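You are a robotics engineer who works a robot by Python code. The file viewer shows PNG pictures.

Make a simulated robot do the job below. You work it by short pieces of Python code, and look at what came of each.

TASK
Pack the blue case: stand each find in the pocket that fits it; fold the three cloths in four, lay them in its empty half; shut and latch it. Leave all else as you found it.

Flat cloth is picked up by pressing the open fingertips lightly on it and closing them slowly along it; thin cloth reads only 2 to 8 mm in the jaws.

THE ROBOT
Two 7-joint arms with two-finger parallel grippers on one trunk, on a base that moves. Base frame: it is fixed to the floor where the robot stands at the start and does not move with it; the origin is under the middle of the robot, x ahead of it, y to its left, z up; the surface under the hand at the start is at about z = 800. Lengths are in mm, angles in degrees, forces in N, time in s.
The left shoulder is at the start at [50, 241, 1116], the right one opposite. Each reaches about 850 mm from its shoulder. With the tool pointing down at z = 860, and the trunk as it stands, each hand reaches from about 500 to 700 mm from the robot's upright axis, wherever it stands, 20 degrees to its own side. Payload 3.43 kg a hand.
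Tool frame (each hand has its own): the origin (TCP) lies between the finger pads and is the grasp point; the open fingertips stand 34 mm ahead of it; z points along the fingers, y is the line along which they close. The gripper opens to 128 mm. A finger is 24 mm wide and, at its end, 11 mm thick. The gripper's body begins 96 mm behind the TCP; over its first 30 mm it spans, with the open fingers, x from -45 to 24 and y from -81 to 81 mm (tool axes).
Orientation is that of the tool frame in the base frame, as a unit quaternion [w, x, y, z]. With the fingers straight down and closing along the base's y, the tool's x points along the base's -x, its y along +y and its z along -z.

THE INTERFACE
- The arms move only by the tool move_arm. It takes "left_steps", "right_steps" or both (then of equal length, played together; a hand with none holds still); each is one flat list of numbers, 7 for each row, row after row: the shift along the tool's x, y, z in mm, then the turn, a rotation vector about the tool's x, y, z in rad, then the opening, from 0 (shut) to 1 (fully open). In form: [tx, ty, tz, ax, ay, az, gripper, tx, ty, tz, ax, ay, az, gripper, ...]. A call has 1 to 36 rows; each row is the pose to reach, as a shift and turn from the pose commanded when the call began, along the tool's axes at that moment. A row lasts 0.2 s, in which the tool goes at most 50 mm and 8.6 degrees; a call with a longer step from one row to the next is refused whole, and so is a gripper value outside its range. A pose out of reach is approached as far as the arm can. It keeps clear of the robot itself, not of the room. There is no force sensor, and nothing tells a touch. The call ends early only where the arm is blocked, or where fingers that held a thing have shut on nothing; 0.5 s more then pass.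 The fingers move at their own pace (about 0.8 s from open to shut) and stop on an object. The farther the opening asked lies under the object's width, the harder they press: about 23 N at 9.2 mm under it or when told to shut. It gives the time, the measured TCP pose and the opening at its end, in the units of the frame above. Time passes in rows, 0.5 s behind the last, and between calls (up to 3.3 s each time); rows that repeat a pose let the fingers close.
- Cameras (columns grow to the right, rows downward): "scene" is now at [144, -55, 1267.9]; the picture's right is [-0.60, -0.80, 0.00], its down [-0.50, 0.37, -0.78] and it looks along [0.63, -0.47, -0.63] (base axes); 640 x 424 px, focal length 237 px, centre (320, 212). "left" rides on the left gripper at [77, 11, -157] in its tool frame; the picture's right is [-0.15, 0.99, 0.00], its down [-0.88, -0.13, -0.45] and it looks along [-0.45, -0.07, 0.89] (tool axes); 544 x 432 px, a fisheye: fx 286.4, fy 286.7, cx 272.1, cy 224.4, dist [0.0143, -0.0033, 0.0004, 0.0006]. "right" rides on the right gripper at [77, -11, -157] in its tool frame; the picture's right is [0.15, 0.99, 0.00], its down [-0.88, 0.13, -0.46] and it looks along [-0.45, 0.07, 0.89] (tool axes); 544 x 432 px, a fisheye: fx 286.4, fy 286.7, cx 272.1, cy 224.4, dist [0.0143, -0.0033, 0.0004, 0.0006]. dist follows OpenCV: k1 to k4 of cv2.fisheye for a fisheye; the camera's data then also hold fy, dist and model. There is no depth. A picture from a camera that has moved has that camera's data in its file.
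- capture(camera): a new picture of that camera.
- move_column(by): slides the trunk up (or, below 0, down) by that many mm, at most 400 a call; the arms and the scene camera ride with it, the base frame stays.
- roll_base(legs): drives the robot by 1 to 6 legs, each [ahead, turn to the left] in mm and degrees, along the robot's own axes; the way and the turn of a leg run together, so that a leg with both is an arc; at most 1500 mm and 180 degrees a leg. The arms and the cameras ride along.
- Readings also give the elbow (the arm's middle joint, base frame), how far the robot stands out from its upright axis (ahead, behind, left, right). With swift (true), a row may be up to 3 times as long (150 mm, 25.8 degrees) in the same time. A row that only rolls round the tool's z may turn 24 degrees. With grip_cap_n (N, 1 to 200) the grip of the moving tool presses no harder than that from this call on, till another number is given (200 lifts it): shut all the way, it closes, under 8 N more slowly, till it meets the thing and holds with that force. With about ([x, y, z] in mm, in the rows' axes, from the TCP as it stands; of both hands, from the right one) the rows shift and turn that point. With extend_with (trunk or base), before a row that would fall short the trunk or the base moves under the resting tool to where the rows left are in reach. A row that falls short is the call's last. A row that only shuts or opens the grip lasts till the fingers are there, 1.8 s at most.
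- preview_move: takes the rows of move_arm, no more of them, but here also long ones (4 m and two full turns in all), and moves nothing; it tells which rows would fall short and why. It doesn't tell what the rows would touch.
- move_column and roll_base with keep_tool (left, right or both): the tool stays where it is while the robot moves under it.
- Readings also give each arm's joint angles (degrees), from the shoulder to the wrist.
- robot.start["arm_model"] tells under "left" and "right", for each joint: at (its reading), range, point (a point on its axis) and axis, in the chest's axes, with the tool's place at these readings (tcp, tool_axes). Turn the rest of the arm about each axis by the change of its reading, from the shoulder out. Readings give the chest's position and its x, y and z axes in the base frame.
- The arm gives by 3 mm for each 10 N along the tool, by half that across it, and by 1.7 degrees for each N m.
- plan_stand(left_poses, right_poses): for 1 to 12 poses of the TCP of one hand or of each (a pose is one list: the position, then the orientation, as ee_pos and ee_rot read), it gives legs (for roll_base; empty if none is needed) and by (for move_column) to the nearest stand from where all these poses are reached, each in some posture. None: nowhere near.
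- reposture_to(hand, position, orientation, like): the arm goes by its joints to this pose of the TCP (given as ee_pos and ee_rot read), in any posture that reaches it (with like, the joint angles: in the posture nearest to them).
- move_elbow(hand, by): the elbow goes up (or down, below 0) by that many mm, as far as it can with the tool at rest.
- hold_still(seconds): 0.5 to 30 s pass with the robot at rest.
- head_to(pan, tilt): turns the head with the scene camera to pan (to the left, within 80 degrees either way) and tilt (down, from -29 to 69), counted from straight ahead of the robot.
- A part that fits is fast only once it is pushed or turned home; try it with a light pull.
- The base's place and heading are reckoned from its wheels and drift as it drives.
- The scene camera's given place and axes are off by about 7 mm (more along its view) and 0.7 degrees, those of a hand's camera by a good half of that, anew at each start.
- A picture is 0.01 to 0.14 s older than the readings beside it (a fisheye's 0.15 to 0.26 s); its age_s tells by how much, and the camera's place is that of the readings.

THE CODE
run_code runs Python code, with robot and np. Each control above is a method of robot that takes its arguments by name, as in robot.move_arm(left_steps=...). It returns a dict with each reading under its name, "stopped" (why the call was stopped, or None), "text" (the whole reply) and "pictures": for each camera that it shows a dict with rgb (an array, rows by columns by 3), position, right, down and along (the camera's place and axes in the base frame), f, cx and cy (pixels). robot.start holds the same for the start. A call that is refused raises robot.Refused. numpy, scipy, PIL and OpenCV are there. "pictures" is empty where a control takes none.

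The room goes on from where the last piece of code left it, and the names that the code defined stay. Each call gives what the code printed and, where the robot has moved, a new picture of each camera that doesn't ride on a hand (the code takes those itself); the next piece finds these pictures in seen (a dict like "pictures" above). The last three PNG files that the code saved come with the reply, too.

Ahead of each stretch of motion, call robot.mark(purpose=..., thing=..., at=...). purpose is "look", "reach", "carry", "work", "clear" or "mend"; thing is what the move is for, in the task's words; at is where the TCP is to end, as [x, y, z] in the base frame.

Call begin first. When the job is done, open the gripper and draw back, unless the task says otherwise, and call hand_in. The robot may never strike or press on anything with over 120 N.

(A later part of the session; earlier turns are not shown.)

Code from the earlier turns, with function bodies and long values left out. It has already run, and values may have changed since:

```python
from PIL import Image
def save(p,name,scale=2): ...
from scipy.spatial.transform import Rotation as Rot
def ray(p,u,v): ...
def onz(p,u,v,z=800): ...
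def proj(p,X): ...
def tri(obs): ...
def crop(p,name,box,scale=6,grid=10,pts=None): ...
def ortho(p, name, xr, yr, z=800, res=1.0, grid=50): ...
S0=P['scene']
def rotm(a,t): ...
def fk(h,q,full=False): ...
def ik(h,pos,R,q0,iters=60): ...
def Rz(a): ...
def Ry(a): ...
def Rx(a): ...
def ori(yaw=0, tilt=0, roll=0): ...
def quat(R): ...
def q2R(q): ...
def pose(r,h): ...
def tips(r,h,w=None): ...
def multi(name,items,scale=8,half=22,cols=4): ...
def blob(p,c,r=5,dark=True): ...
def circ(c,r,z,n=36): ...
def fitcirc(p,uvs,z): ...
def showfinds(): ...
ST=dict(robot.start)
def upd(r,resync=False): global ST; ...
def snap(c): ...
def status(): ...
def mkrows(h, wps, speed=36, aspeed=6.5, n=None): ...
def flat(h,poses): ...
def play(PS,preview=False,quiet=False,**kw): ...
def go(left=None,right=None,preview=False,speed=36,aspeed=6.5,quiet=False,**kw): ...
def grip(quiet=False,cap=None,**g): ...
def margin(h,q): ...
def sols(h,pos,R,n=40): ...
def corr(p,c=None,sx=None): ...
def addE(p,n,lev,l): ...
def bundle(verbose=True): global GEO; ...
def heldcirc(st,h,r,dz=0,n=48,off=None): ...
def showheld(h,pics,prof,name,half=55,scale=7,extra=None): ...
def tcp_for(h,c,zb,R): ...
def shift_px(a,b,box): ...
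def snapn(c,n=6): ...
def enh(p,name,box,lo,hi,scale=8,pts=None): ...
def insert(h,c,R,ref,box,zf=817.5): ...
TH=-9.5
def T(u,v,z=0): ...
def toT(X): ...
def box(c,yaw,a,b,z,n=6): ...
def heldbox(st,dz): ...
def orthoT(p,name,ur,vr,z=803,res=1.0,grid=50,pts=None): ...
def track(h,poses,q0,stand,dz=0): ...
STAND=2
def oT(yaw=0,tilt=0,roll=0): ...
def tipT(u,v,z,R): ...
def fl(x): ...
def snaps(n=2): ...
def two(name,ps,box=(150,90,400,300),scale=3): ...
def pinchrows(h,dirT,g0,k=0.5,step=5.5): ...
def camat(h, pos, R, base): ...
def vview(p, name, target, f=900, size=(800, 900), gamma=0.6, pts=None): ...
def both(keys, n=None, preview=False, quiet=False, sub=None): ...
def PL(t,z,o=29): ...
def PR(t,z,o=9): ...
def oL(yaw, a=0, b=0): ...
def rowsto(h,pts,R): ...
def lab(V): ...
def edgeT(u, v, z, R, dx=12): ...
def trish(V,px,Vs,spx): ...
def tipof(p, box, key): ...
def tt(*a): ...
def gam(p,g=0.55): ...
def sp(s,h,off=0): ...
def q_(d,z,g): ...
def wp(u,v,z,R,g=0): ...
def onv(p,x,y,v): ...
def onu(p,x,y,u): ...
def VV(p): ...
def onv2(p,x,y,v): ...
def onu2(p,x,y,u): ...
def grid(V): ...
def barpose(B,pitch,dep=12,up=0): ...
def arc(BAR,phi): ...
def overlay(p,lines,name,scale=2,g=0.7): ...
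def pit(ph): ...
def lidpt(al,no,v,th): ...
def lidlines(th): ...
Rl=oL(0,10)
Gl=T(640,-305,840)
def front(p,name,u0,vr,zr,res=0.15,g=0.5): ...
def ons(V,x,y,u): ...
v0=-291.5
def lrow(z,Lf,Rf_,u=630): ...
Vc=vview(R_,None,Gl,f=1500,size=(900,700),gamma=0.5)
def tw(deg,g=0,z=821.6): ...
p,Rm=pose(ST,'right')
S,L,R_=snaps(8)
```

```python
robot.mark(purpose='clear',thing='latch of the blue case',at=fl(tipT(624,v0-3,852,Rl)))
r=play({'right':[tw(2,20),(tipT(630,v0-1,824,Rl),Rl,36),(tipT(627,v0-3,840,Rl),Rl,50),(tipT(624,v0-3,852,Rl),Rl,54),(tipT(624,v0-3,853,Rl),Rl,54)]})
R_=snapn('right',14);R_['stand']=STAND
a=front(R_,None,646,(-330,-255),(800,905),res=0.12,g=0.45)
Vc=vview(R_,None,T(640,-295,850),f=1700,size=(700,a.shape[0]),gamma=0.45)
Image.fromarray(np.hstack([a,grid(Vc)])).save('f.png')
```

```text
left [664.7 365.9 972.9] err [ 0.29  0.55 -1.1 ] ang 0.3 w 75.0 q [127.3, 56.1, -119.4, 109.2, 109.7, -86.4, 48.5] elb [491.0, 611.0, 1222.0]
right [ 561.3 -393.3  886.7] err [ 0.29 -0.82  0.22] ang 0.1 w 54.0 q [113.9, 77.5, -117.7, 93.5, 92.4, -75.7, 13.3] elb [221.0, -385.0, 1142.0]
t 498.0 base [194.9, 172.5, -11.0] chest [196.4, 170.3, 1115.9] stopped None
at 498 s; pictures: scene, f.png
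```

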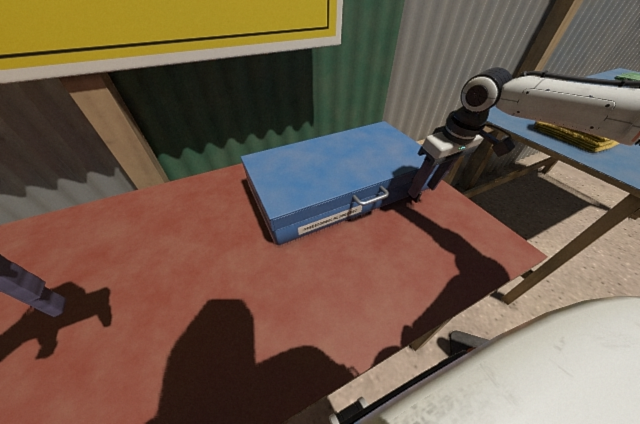

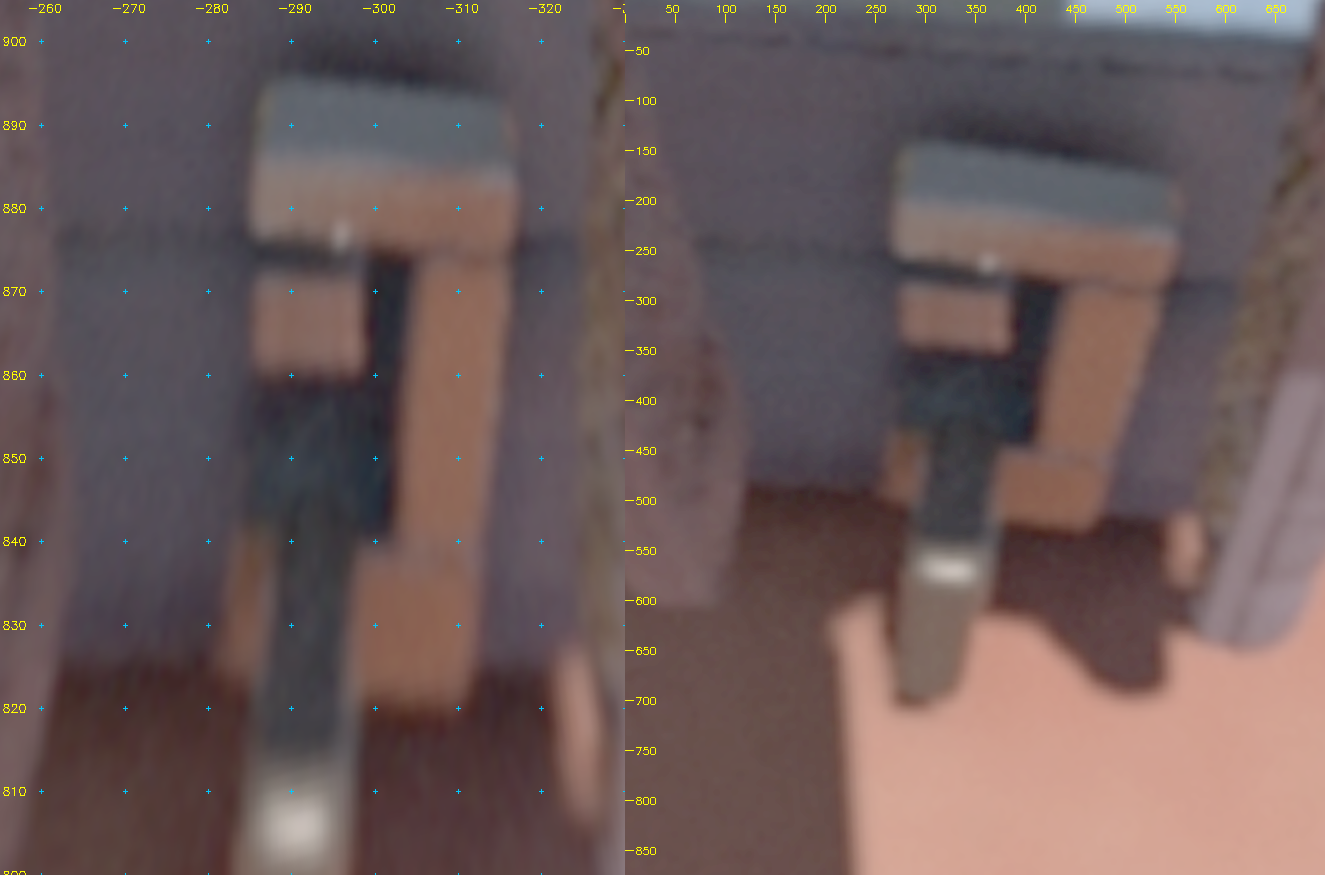

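```python
R45=oL(0,45)
Wp=[wp(632,-298,855,oL(0,28),48),wp(643,-301,856.5,oL(0,43),45),wp(645,-301,855,R45,44)]
r=go(right=Wp,preview=True)
if 'every row is in reach' in r['text']:
    robot.mark(purpose='work',thing='latch of the blue case',at=fl(tipT(645,-301,855,R45)))
    r=go(right=Wp,speed=25)
    r=robot.hold_still(seconds=0.5);upd(r)
    R_=snapn('right',14);R_['stand']=STAND
    a=front(R_,None,646,(-340,-260),(800,905),res=0.12,g=0.45)
    Image.fromarray(a).save('f.png');save(gam(R_,0.6),'r.png')
```

```text
6 rows; every row is in reach
left [664.7 365.9 973. ] err [ 0.29  0.55 -1.  ] ang 0.3 w 75.0 q [127.4, 56.1, -119.3, 109.2, 109.7, -86.4, 48.5] elb [491.0, 611.0, 1221.0]
right [ 563.4 -399.6  879.3] err [ 0.64 -0.24  0.26] ang 0.2 w 43.0 q [115.3, 102.3, -124.6, 114.6, 66.8, -40.0, 20.2] elb [101.0, -369.0, 1084.0]
t 499.7 base [194.9, 172.5, -11.0] chest [196.3, 170.2, 1115.6] stopped None
at 500 s; pictures: scene, f.png, r.png
```

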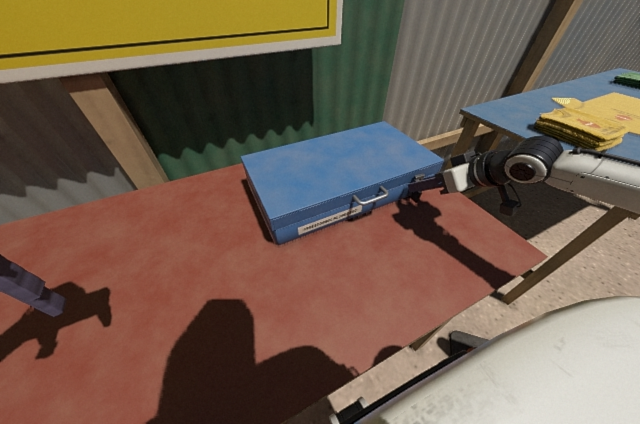

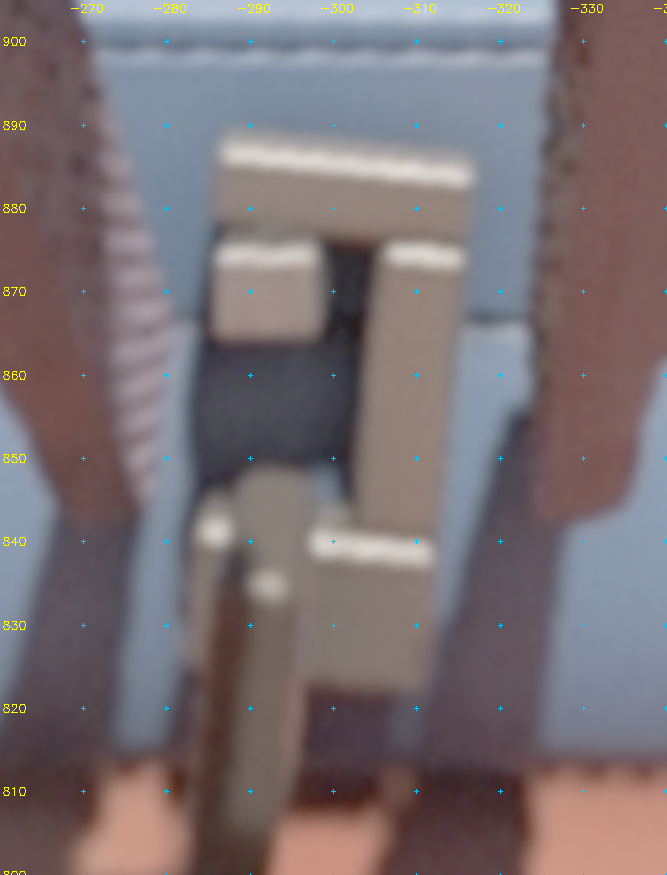

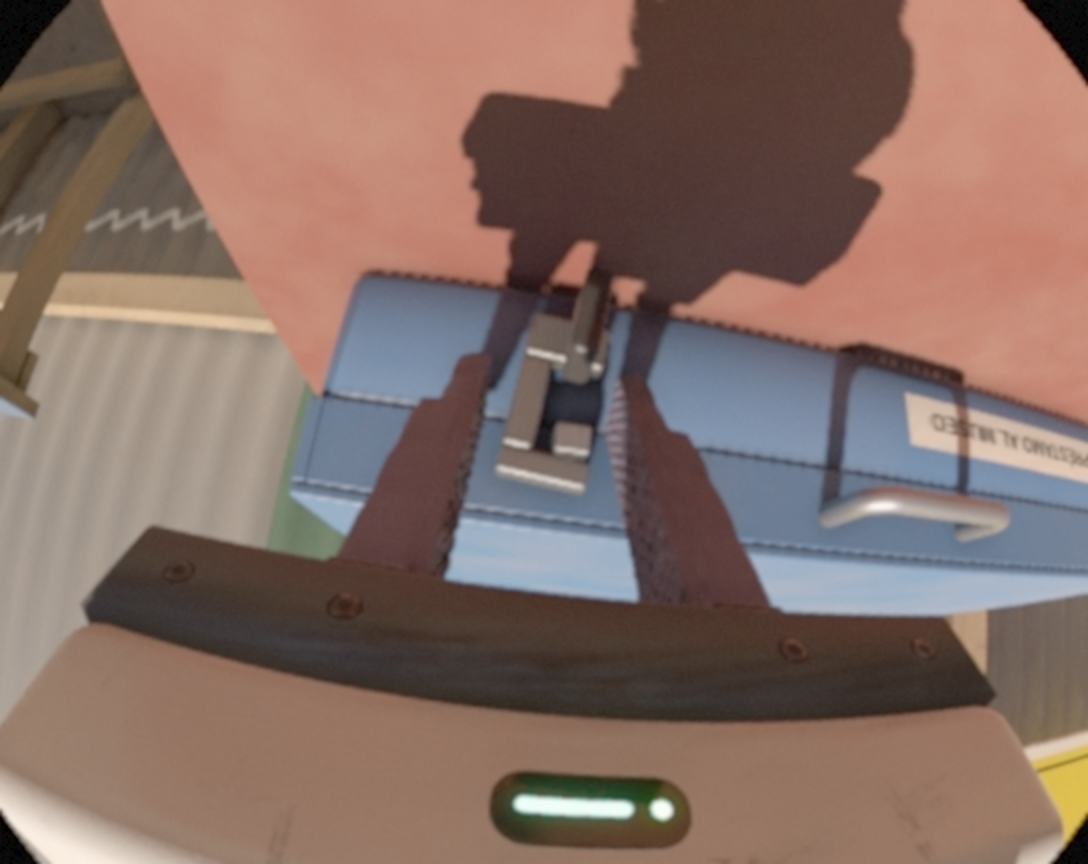

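```python
r=play({'right':rowsto('right',[(645,-300.6,855,34),(645,-300,855,26),(645,-299,855,12),(645,-298.3,855,0),(645,-298.3,855,0)],R45)})
p,Rm=pose(ST,'right');print('tips',toT(p+34*Rm[:,2]))
R_=snapn('right',14);R_['stand']=STAND
a=front(R_,None,646,(-340,-260),(800,905),res=0.12,g=0.45)
Image.fromarray(a).save('f.png')
```

```text
left [664.8 365.9 972.9] err [ 0.39  0.55 -1.1 ] ang 0.3 w 75.0 q [127.4, 56.1, -119.4, 109.2, 109.7, -86.4, 48.5] elb [491.0, 611.0, 1221.0]
right [ 563.7 -397.5  879.2] err [ 0.49 -0.8   0.16] ang 0.1 w 26.0 q [115.2, 102.3, -124.6, 115.0, 66.3, -39.9, 20.9] elb [101.0, -369.0, 1084.0]
t 502.3 base [194.9, 172.6, -11.0] chest [196.4, 170.2, 1115.6] stopped None
tips [ 645.66 -299.04  855.2 ]
at 502 s; pictures: scene, f.png
```

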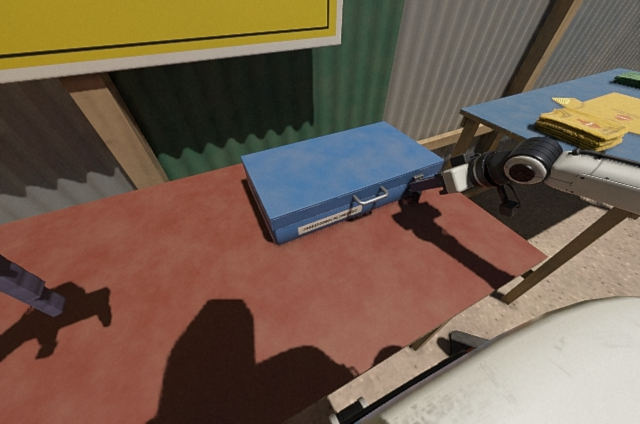

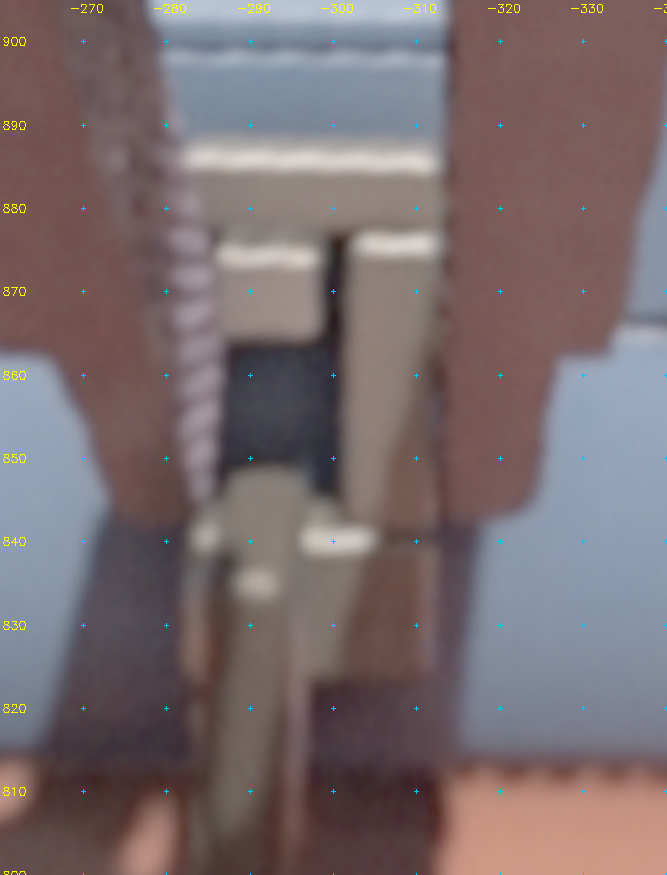

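```python
robot.mark(purpose='clear',thing='latch of the blue case',at=fl(tipT(627,-298,873,R45)))
r=play({'right':rowsto('right',[(645,-298.6,855,36),(644,-298.6,856,46),(637,-298.6,863,54),(628,-298.6,872,60),(627,-298.6,873,60)],R45)})
R_=snapn('right',14);R_['stand']=STAND
a=front(R_,None,645,(-340,-260),(800,905),res=0.12,g=0.55)
Image.fromarray(a).save('f.png');save(gam(R_,0.7),'r.png')
```

```text
left [664.8 365.9 972.9] err [ 0.39  0.55 -1.1 ] ang 0.3 w 75.0 q [127.4, 56.1, -119.3, 109.2, 109.7, -86.4, 48.5] elb [491.0, 611.0, 1221.0]
right [ 546.1 -394.3  896.8] err [ 0.69 -0.28 -0.24] ang 0.3 w 60.0 q [115.1, 106.7, -120.0, 118.5, 68.5, -44.5, 17.7] elb [81.0, -360.0, 1076.0]
t 504.3 base [194.9, 172.5, -11.0] chest [196.4, 170.2, 1115.6] stopped None
at 504 s; pictures: scene, f.png, r.png
```

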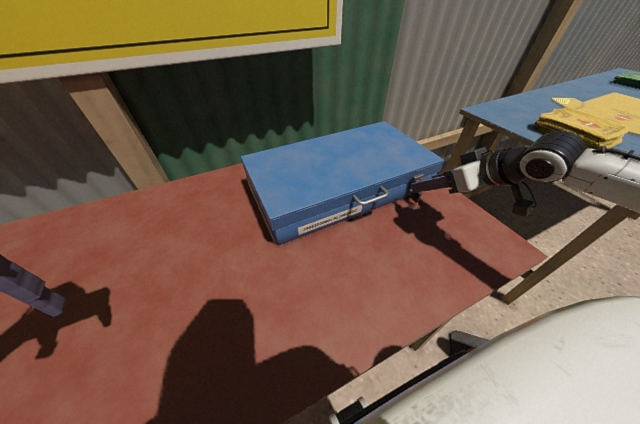

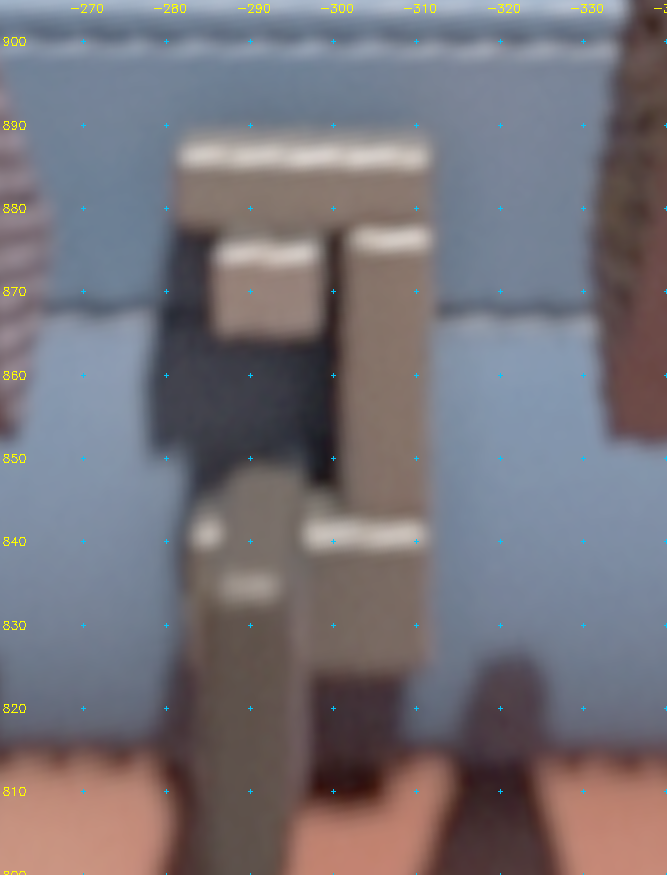

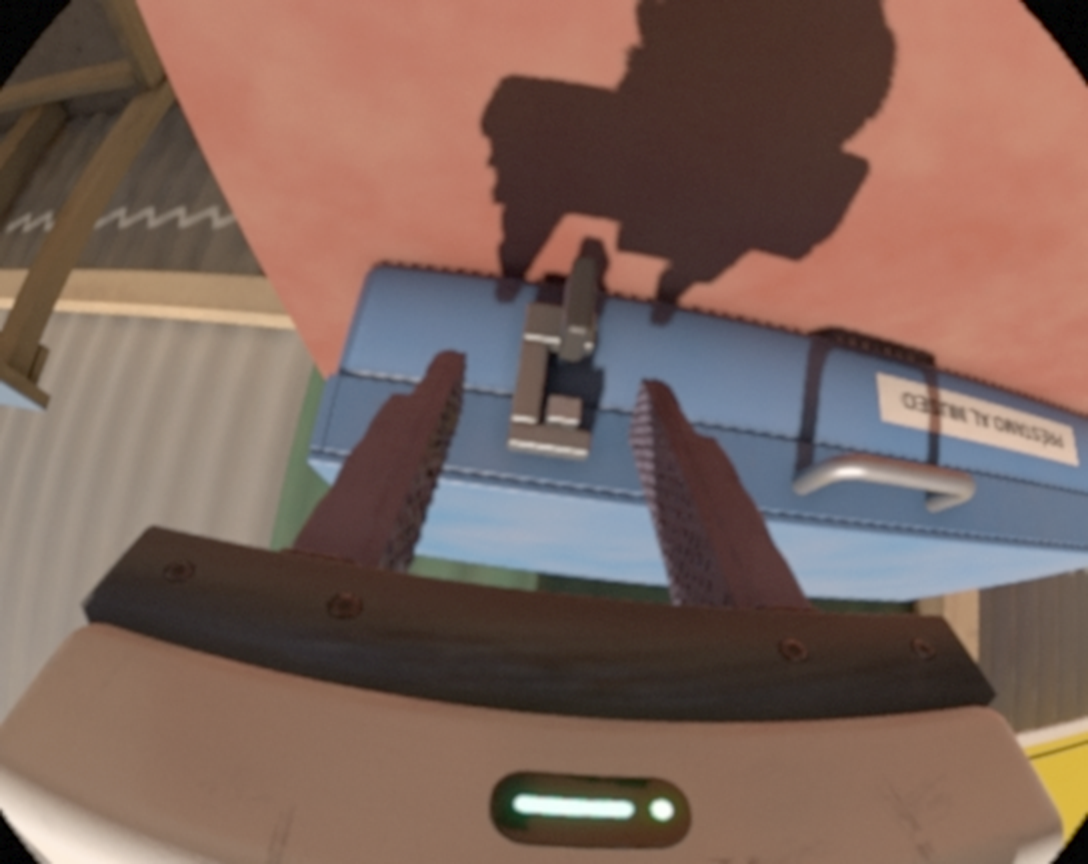

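```python
robot.mark(purpose='clear',thing='blue case',at=fl(tipT(560,-300,1000,oL(0,20))))
r=go(right=[wp(595,-300,925,oL(0,36),90),wp(560,-300,1000,oL(0,20),120)],speed=34)
S,L,R_=snaps(6)
save(S,'s.png')
Vb=vview(S,'t2.png',T(650,-200,860),f=2000,size=(900,560),gamma=0.8)
save(S0,'s0.png')
```

```text
left [664.7 365.8 973. ] err [ 0.29  0.45 -1.  ] ang 0.3 w 75.0 q [127.4, 56.1, -119.3, 109.2, 109.7, -86.4, 48.5] elb [491.0, 611.0, 1221.0]
right [ 491.6 -386.6 1032.4] err [ 0.26 -0.21  0.45] ang 0.2 w 120.0 q [120.0, 92.9, -92.4, 108.1, 92.4, -97.1, 14.0] elb [144.0, -382.0, 1117.0]
t 505.9 base [194.9, 172.5, -11.0] chest [196.3, 170.2, 1115.6] stopped None
at 506 s; pictures: scene, s.png, t2.png, s0.png
```

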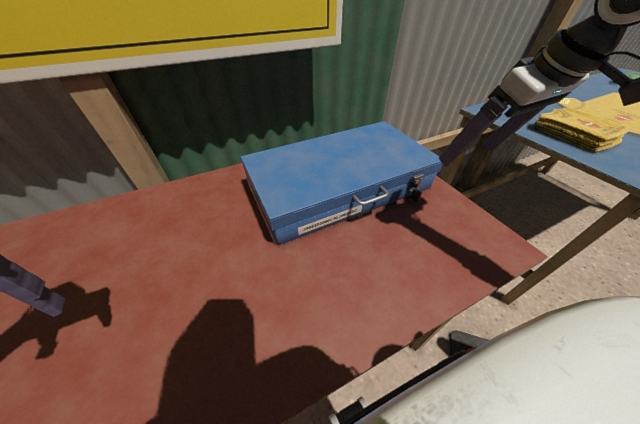

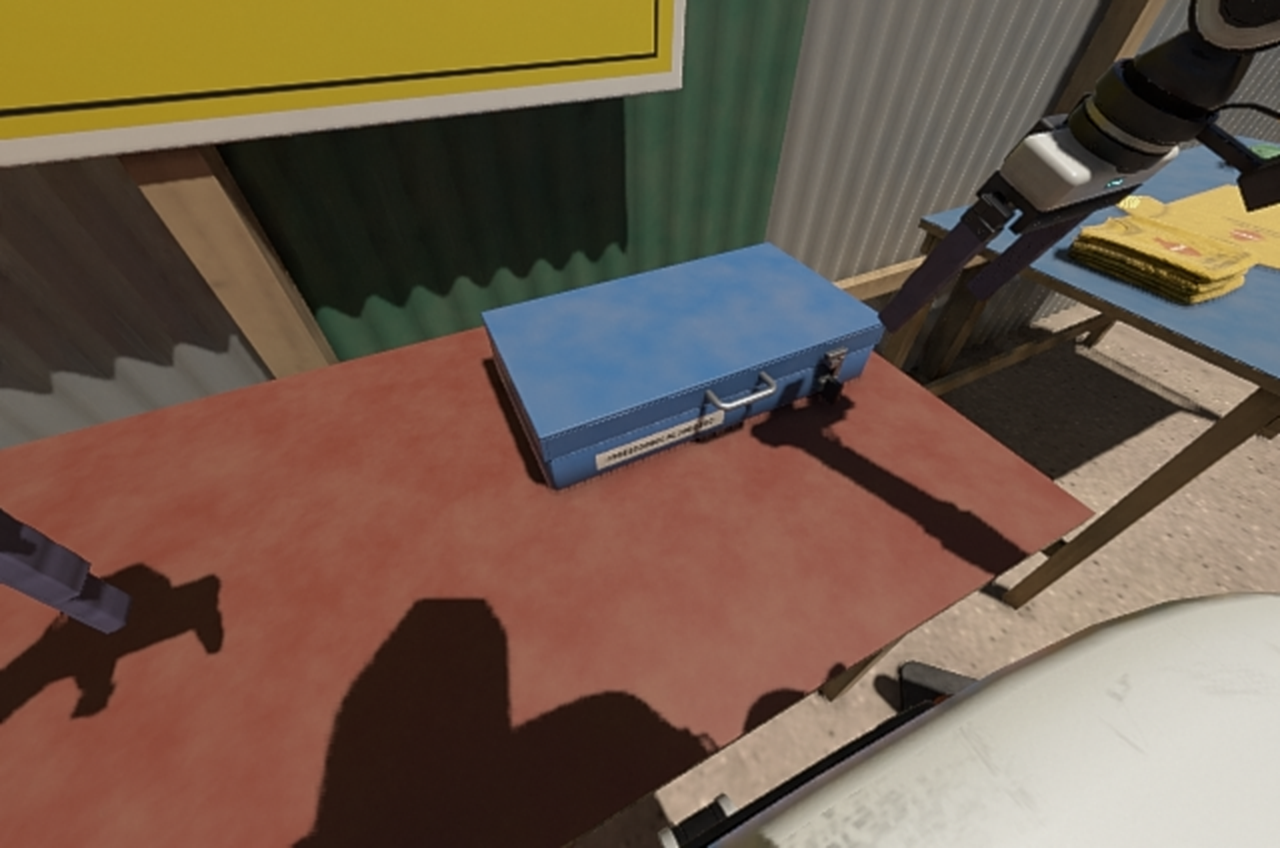

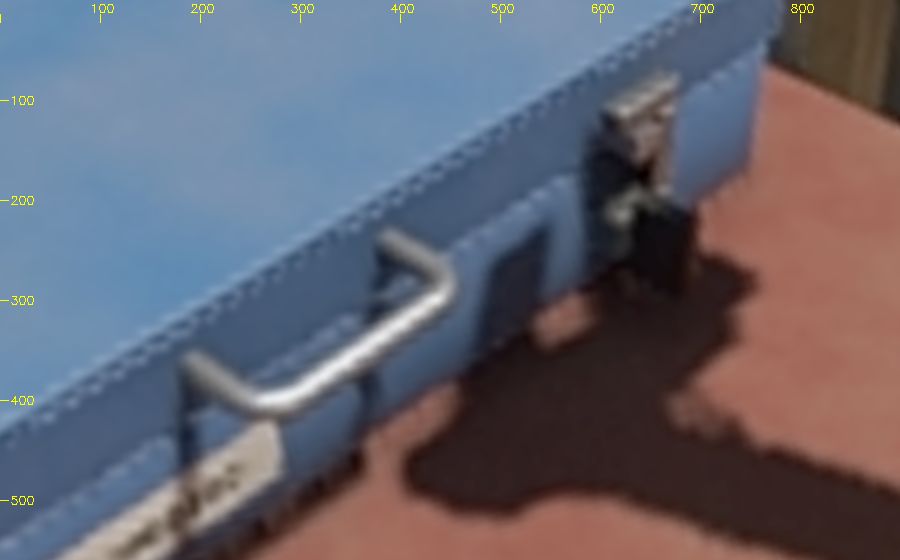

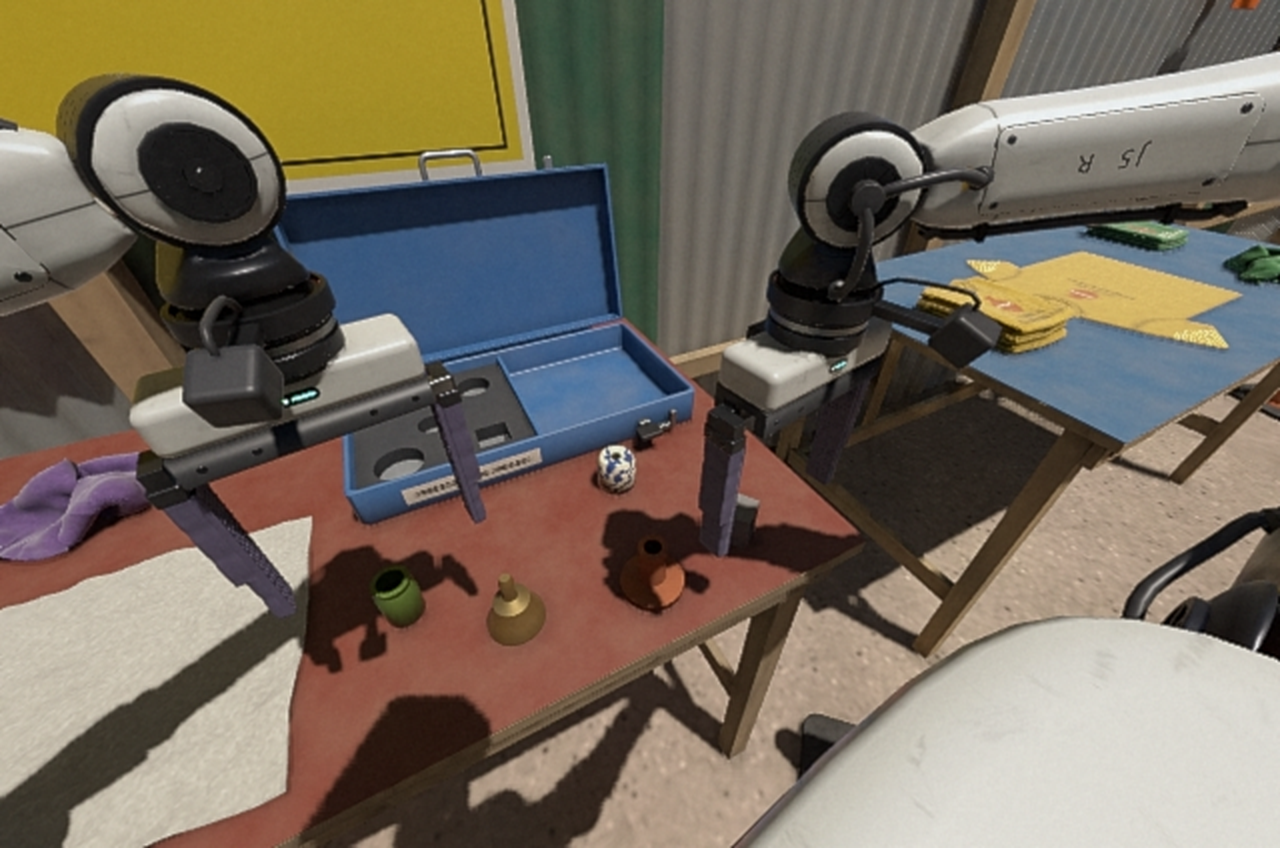

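Request:
hand_in()

```text
Handed in.
```

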